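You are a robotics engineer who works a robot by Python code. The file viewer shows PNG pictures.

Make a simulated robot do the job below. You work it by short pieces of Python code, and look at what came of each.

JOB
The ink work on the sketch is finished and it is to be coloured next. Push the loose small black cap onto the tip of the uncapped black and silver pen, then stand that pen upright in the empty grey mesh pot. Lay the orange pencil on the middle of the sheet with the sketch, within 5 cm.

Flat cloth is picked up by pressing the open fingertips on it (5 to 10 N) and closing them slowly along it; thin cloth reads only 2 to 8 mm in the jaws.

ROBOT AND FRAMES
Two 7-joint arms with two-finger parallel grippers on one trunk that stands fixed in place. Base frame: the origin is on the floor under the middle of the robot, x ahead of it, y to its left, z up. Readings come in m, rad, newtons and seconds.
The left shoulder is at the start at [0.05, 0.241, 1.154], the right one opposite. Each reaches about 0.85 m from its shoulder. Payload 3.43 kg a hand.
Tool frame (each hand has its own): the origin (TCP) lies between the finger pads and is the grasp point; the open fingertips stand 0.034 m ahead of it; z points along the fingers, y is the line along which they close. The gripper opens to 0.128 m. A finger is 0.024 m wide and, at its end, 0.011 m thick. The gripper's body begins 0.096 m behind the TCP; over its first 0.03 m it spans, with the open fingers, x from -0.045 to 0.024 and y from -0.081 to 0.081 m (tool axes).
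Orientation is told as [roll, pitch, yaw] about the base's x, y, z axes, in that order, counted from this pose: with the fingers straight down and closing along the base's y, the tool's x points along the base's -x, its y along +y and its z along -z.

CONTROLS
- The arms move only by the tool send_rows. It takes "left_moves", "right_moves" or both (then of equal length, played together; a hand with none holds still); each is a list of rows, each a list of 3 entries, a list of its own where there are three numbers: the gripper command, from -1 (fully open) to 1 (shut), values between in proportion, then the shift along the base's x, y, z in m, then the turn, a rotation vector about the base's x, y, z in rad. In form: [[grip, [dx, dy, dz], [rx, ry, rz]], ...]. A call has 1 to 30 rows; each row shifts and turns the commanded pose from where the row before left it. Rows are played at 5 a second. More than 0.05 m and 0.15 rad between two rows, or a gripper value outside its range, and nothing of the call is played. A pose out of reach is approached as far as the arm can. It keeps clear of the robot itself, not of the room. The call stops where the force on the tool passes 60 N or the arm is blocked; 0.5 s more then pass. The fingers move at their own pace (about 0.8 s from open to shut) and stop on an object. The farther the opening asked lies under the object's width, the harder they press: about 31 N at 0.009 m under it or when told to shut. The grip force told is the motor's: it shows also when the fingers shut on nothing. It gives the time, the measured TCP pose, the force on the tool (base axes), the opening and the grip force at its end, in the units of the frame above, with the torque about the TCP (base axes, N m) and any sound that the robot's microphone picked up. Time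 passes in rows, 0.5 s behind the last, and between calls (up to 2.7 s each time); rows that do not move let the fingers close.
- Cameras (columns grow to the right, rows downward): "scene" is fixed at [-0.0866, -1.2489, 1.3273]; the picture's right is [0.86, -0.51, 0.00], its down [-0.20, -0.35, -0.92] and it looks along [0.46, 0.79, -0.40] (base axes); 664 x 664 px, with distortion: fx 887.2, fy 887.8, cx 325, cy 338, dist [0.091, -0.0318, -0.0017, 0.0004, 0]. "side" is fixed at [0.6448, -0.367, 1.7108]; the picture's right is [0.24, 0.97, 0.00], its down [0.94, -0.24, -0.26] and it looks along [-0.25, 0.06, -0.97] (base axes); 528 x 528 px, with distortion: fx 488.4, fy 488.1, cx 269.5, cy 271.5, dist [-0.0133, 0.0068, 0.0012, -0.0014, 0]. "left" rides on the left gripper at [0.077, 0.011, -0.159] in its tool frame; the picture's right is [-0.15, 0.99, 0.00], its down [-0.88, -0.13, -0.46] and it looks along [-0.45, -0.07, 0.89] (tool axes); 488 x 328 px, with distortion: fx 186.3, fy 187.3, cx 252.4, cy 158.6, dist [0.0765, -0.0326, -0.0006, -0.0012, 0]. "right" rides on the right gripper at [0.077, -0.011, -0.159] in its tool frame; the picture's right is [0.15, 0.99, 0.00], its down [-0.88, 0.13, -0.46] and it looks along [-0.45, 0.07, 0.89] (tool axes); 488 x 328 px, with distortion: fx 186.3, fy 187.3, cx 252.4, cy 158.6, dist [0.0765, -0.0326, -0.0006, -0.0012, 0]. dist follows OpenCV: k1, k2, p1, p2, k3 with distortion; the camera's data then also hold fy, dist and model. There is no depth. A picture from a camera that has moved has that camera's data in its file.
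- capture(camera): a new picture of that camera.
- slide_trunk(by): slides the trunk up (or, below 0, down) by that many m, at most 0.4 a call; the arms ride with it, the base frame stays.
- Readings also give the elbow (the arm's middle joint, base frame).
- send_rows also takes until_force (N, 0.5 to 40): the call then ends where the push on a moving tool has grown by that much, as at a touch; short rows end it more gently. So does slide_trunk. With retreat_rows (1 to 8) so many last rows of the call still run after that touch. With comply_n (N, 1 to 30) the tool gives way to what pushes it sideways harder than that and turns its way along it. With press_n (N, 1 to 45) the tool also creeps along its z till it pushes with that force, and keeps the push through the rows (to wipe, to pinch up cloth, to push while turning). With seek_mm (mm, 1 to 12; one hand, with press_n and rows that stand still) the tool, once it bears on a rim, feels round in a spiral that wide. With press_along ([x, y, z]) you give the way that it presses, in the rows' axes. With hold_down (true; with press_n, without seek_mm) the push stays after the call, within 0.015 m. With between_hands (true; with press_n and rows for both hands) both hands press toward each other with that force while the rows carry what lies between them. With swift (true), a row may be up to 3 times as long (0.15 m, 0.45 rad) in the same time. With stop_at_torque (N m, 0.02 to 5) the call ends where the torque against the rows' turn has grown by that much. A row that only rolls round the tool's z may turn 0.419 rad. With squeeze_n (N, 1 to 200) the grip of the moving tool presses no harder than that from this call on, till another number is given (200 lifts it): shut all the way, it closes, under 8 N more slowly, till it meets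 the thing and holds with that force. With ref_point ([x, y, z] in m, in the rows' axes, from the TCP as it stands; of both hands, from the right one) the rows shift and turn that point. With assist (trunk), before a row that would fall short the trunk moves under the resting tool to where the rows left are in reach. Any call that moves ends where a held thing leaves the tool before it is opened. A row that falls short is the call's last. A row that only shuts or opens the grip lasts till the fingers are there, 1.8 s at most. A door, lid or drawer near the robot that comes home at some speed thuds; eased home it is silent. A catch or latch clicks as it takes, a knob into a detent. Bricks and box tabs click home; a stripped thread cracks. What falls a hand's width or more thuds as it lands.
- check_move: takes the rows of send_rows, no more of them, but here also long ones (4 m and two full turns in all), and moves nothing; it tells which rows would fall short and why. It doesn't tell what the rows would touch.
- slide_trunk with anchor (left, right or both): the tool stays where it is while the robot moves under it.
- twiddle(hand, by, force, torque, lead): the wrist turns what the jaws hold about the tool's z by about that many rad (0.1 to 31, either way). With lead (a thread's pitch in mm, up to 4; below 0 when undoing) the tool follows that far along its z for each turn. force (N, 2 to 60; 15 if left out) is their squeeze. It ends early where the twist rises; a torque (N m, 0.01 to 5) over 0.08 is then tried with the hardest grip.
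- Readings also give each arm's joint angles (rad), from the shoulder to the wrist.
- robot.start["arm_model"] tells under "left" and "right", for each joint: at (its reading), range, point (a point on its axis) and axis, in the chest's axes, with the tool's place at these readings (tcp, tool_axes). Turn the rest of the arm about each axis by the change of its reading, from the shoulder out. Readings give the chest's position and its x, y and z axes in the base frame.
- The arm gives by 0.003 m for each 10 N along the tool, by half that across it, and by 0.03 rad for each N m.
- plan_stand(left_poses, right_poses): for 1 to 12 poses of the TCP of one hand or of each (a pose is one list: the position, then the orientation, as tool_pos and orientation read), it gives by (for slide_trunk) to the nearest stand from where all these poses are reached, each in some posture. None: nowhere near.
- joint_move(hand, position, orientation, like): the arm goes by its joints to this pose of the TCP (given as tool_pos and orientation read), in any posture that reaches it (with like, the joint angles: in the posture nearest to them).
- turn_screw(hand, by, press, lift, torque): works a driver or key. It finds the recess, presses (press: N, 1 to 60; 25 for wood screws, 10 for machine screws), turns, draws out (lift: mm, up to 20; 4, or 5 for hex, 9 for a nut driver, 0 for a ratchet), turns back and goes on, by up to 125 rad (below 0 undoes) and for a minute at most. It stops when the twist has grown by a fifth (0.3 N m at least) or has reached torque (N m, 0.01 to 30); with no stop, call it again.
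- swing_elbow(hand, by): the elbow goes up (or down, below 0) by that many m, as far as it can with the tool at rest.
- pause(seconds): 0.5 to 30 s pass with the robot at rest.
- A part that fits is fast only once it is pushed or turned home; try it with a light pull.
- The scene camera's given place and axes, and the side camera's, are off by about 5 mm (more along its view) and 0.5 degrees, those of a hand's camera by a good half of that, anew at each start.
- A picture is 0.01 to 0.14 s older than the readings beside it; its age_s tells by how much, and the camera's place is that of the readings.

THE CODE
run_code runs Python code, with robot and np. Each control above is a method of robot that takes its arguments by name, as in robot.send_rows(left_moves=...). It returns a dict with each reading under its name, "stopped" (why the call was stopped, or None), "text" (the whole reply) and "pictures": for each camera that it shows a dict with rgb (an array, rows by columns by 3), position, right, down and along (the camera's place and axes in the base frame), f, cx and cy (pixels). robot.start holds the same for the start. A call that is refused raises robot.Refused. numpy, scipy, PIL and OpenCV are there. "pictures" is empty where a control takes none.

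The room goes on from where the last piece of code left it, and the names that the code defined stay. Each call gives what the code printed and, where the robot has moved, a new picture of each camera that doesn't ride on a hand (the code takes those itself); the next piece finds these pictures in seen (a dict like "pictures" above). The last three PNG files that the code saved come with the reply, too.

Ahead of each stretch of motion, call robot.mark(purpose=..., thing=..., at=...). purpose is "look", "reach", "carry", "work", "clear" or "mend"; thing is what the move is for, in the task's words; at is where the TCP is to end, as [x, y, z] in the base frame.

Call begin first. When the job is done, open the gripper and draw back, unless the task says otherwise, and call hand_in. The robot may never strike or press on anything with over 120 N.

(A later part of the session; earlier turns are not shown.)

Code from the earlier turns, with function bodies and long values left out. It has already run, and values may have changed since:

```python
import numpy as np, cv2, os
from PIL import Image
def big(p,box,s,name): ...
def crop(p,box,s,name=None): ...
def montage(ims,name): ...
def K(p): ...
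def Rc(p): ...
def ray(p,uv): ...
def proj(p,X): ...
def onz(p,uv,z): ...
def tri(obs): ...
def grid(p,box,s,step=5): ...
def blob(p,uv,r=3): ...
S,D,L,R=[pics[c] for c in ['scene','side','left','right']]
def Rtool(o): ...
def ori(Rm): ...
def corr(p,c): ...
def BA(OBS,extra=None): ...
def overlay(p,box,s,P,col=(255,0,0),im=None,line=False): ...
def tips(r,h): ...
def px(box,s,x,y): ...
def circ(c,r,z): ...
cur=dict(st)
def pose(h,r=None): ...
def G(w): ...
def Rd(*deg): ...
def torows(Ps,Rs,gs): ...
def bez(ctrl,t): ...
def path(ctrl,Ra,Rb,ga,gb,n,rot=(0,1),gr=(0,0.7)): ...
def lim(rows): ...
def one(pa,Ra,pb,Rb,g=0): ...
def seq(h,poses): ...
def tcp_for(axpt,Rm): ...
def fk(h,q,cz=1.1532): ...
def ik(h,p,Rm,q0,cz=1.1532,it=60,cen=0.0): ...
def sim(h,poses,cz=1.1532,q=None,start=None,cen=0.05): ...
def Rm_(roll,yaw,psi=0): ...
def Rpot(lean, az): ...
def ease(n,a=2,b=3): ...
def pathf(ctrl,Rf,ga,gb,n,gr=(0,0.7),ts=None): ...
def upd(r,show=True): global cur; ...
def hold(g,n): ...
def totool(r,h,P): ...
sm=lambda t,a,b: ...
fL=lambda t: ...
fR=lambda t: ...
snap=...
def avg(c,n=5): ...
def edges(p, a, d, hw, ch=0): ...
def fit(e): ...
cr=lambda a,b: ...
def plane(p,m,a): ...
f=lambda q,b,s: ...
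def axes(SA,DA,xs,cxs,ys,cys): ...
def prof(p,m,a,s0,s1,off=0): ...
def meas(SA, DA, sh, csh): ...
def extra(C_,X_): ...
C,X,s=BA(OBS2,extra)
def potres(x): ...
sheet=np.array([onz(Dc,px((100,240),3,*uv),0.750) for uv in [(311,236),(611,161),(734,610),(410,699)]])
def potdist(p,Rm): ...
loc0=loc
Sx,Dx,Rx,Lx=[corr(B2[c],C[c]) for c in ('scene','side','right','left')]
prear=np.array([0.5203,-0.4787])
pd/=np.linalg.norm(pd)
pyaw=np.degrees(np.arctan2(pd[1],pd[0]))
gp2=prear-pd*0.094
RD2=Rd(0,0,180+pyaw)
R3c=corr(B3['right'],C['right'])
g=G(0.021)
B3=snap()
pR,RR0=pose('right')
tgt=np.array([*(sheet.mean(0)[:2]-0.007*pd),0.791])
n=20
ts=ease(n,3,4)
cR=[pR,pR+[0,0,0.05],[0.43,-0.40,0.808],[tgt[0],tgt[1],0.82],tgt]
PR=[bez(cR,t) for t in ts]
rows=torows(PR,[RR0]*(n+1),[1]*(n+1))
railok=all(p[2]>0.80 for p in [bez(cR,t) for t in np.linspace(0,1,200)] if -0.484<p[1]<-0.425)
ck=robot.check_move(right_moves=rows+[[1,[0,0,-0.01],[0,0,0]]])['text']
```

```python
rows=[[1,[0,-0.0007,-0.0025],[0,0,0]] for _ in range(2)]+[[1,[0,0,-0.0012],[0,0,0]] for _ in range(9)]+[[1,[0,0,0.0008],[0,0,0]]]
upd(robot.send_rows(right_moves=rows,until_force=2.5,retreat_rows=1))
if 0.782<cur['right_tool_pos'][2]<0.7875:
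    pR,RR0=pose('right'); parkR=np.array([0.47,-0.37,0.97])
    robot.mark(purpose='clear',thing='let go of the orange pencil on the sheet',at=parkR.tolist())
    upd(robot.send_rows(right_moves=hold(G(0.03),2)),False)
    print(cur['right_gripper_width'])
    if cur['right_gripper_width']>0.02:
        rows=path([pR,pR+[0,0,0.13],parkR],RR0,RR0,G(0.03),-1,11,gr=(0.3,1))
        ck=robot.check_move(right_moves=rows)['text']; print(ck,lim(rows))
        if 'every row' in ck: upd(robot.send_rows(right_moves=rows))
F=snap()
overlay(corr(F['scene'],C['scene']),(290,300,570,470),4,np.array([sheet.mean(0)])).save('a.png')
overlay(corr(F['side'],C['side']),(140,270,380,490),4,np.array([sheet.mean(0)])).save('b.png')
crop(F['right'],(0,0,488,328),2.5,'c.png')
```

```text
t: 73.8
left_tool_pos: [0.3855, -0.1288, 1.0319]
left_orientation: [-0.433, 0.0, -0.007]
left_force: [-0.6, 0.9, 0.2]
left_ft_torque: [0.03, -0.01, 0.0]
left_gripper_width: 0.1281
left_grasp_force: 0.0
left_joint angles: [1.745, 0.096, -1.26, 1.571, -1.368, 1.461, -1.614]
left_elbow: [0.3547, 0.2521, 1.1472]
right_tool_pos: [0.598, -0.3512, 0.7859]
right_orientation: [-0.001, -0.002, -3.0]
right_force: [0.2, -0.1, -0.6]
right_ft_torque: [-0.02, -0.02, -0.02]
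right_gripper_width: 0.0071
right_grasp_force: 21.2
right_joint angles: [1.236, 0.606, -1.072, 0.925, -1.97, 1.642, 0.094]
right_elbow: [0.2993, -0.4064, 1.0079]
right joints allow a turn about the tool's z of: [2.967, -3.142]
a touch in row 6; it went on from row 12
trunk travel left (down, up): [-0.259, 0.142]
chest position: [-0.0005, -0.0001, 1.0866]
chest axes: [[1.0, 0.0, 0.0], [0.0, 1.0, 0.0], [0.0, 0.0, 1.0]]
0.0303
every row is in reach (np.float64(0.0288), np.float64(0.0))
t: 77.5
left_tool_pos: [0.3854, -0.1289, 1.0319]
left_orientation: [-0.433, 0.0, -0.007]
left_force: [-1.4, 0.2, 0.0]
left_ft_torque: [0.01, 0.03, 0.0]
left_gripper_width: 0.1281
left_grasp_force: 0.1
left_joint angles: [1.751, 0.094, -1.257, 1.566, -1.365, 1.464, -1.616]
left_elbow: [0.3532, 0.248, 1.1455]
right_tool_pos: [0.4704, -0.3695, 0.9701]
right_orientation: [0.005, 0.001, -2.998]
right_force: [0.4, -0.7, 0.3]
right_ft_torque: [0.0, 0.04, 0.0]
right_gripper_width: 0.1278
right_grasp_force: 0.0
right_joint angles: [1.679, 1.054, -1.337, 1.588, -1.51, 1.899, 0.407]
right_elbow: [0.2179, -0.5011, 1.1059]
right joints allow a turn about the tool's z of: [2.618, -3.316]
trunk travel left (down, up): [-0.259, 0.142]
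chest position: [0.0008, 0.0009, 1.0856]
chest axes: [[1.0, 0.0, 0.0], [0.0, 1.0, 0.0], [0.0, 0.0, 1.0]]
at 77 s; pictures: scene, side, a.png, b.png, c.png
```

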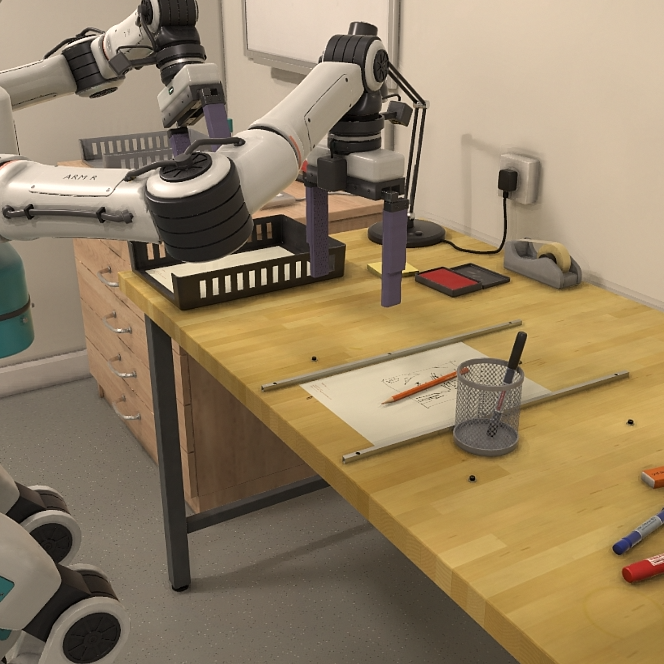

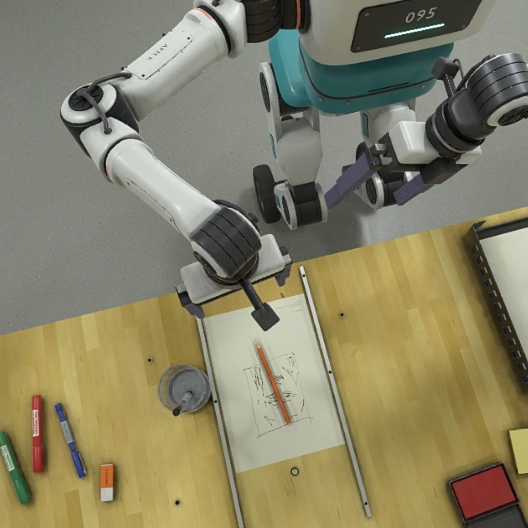

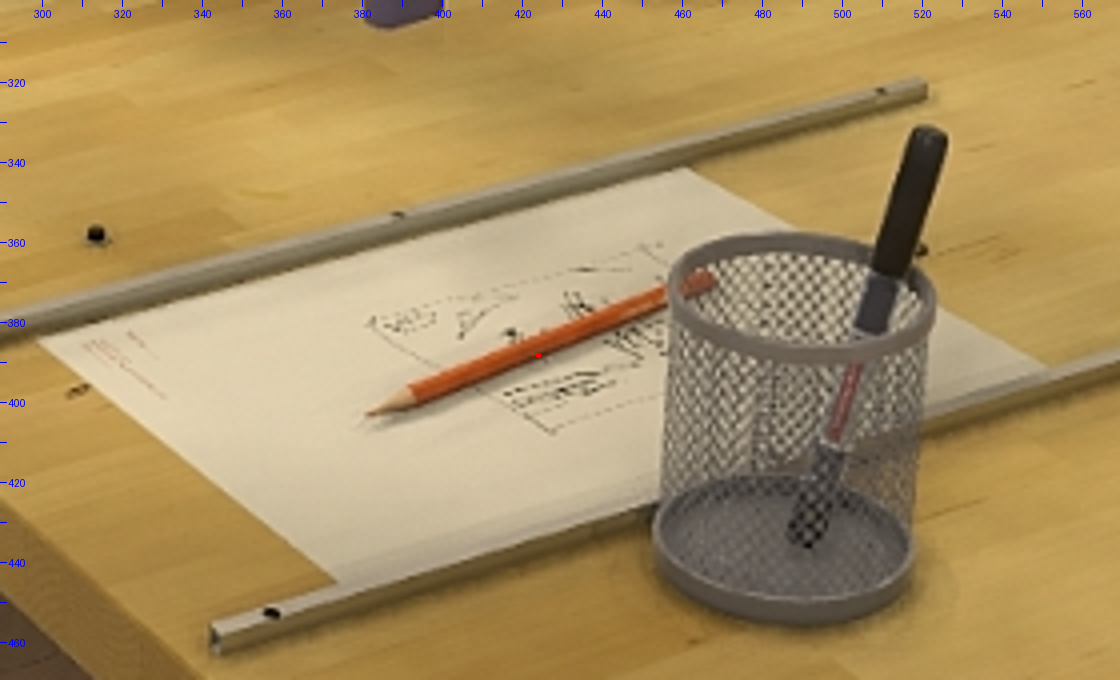

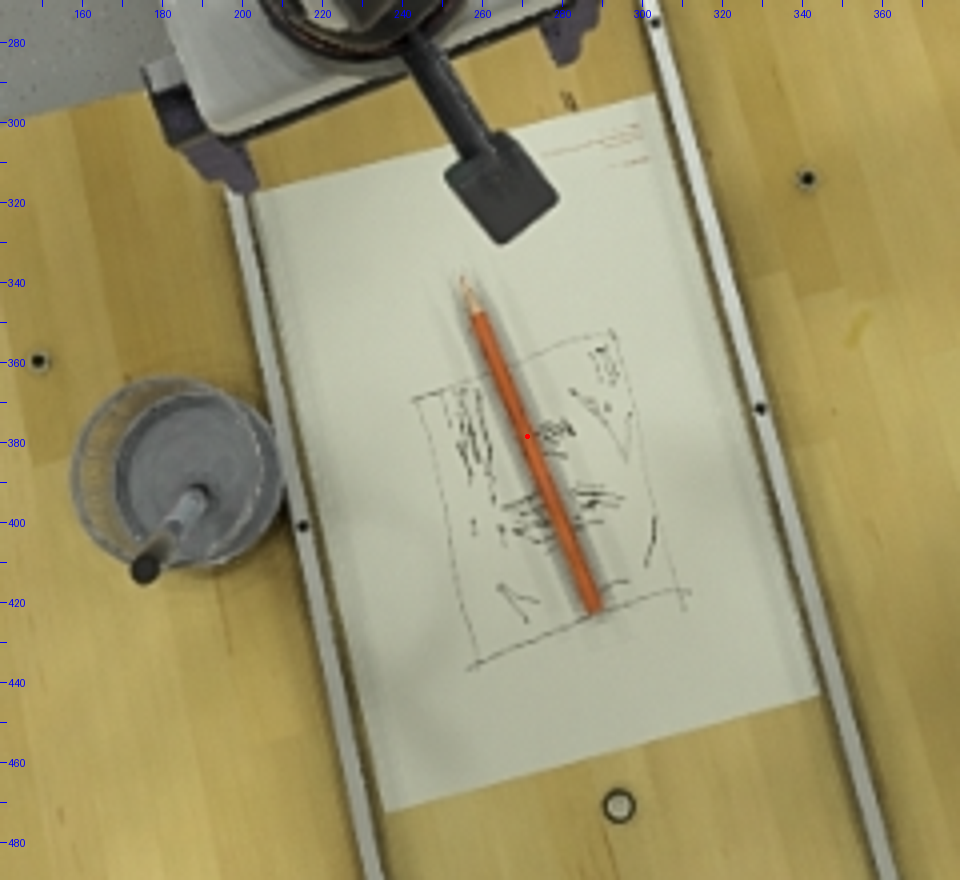

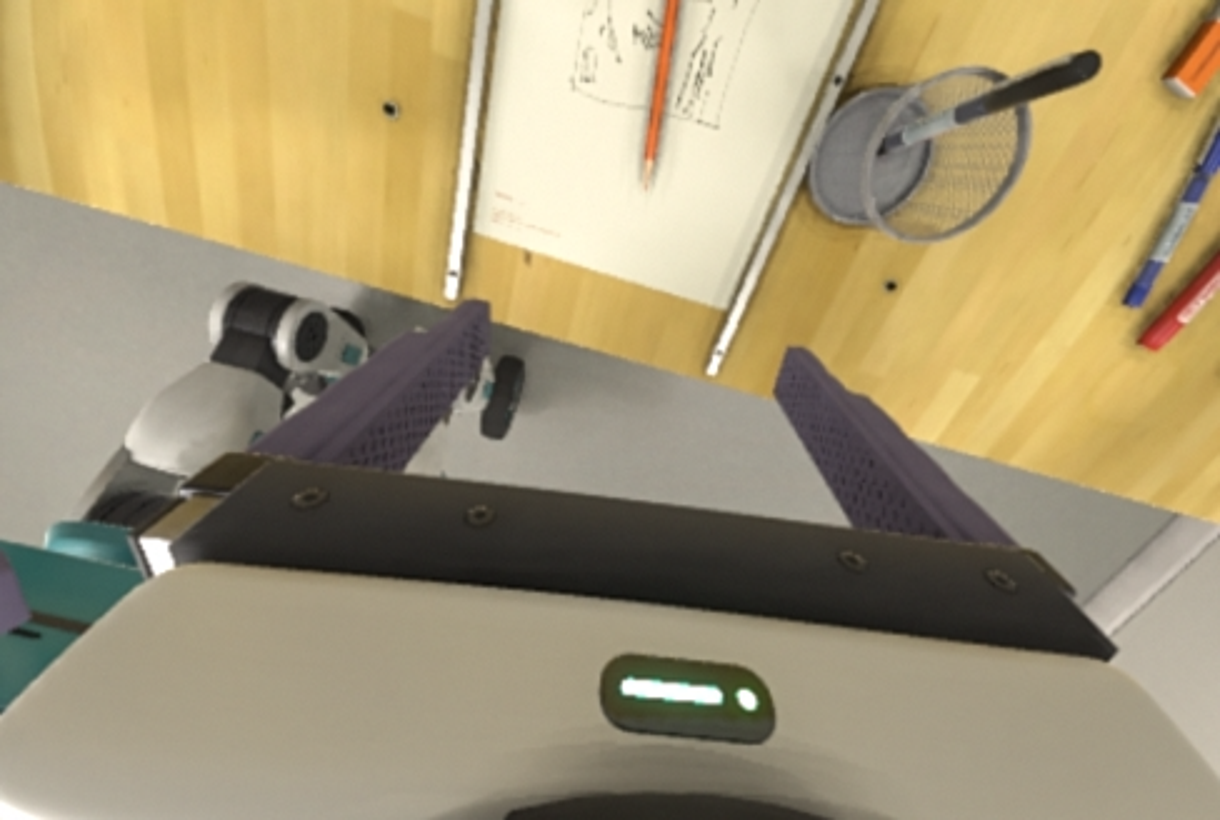

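```python
Sx,Dx=corr(F['scene'],C['scene']),corr(F['side'],C['side'])
a=onz(Dx,(255,338.5),.754); b=onz(Dx,(288.3,422.5),.754)
print('pencil length',np.linalg.norm(a-b).round(3),'off the middle',np.linalg.norm(((a+b)/2-sheet.mean(0))[:2]).round(4))
t1,_=tri([(Sx,(522,332.5)),(Dx,(175,412))]); t0,_=tri([(Sx,(490.5,434.5)),(Dx,(189.3,393))])
print('pen length',np.linalg.norm(t1-t0).round(3),'lean deg',np.degrees(np.arccos((t1-t0)[2]/np.linalg.norm(t1-t0))).round(1),t0.round(3))
d=np.abs(cv2.GaussianBlur(F['side']['rgb'],(3,3),0).astype(int)-cv2.GaussianBlur(D['rgb'],(3,3),0).astype(int)).max(2)
d2=np.abs(cv2.GaussianBlur(F['scene']['rgb'],(3,3),0).astype(int)-cv2.GaussianBlur(S['rgb'],(3,3),0).astype(int)).max(2)
montage([Image.fromarray(np.clip(x*3,0,255).astype(np.uint8)).convert('RGB') for x in (d,d2)],'a.png')
```

```text
pencil length 0.171 off the middle 0.002
pen length 0.142 lean deg 13.1 [ 0.592 -0.508  0.756]
at 77 s; pictures: a.png
```

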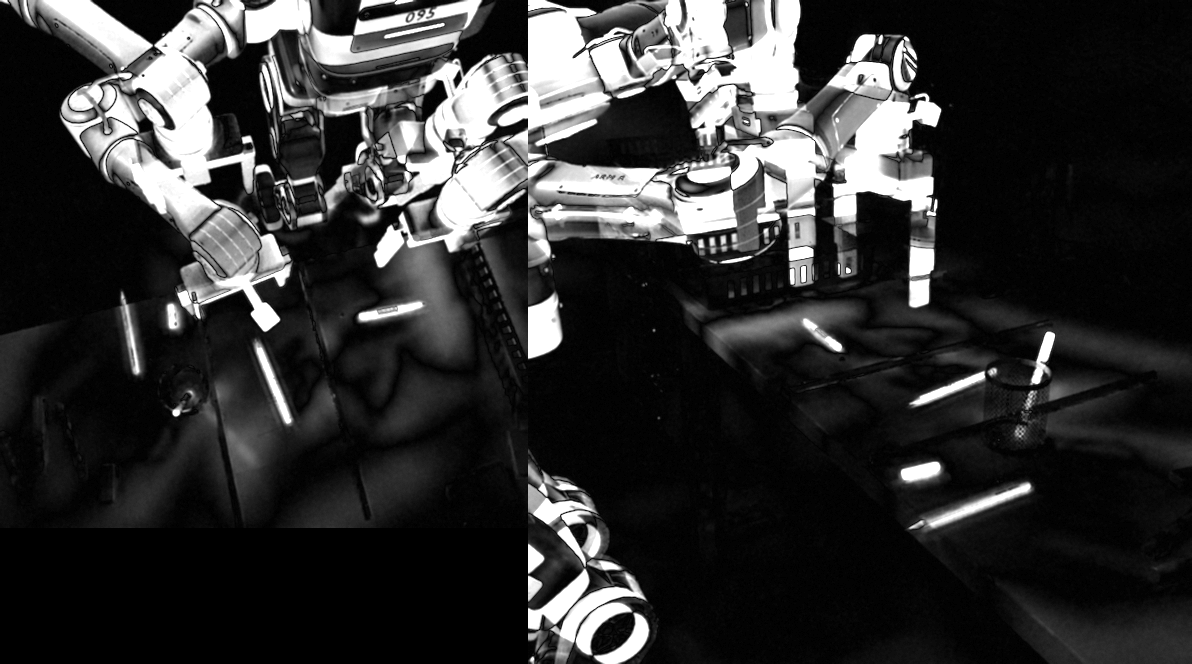

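Request:
hand_in()

```text
Handed in.
```

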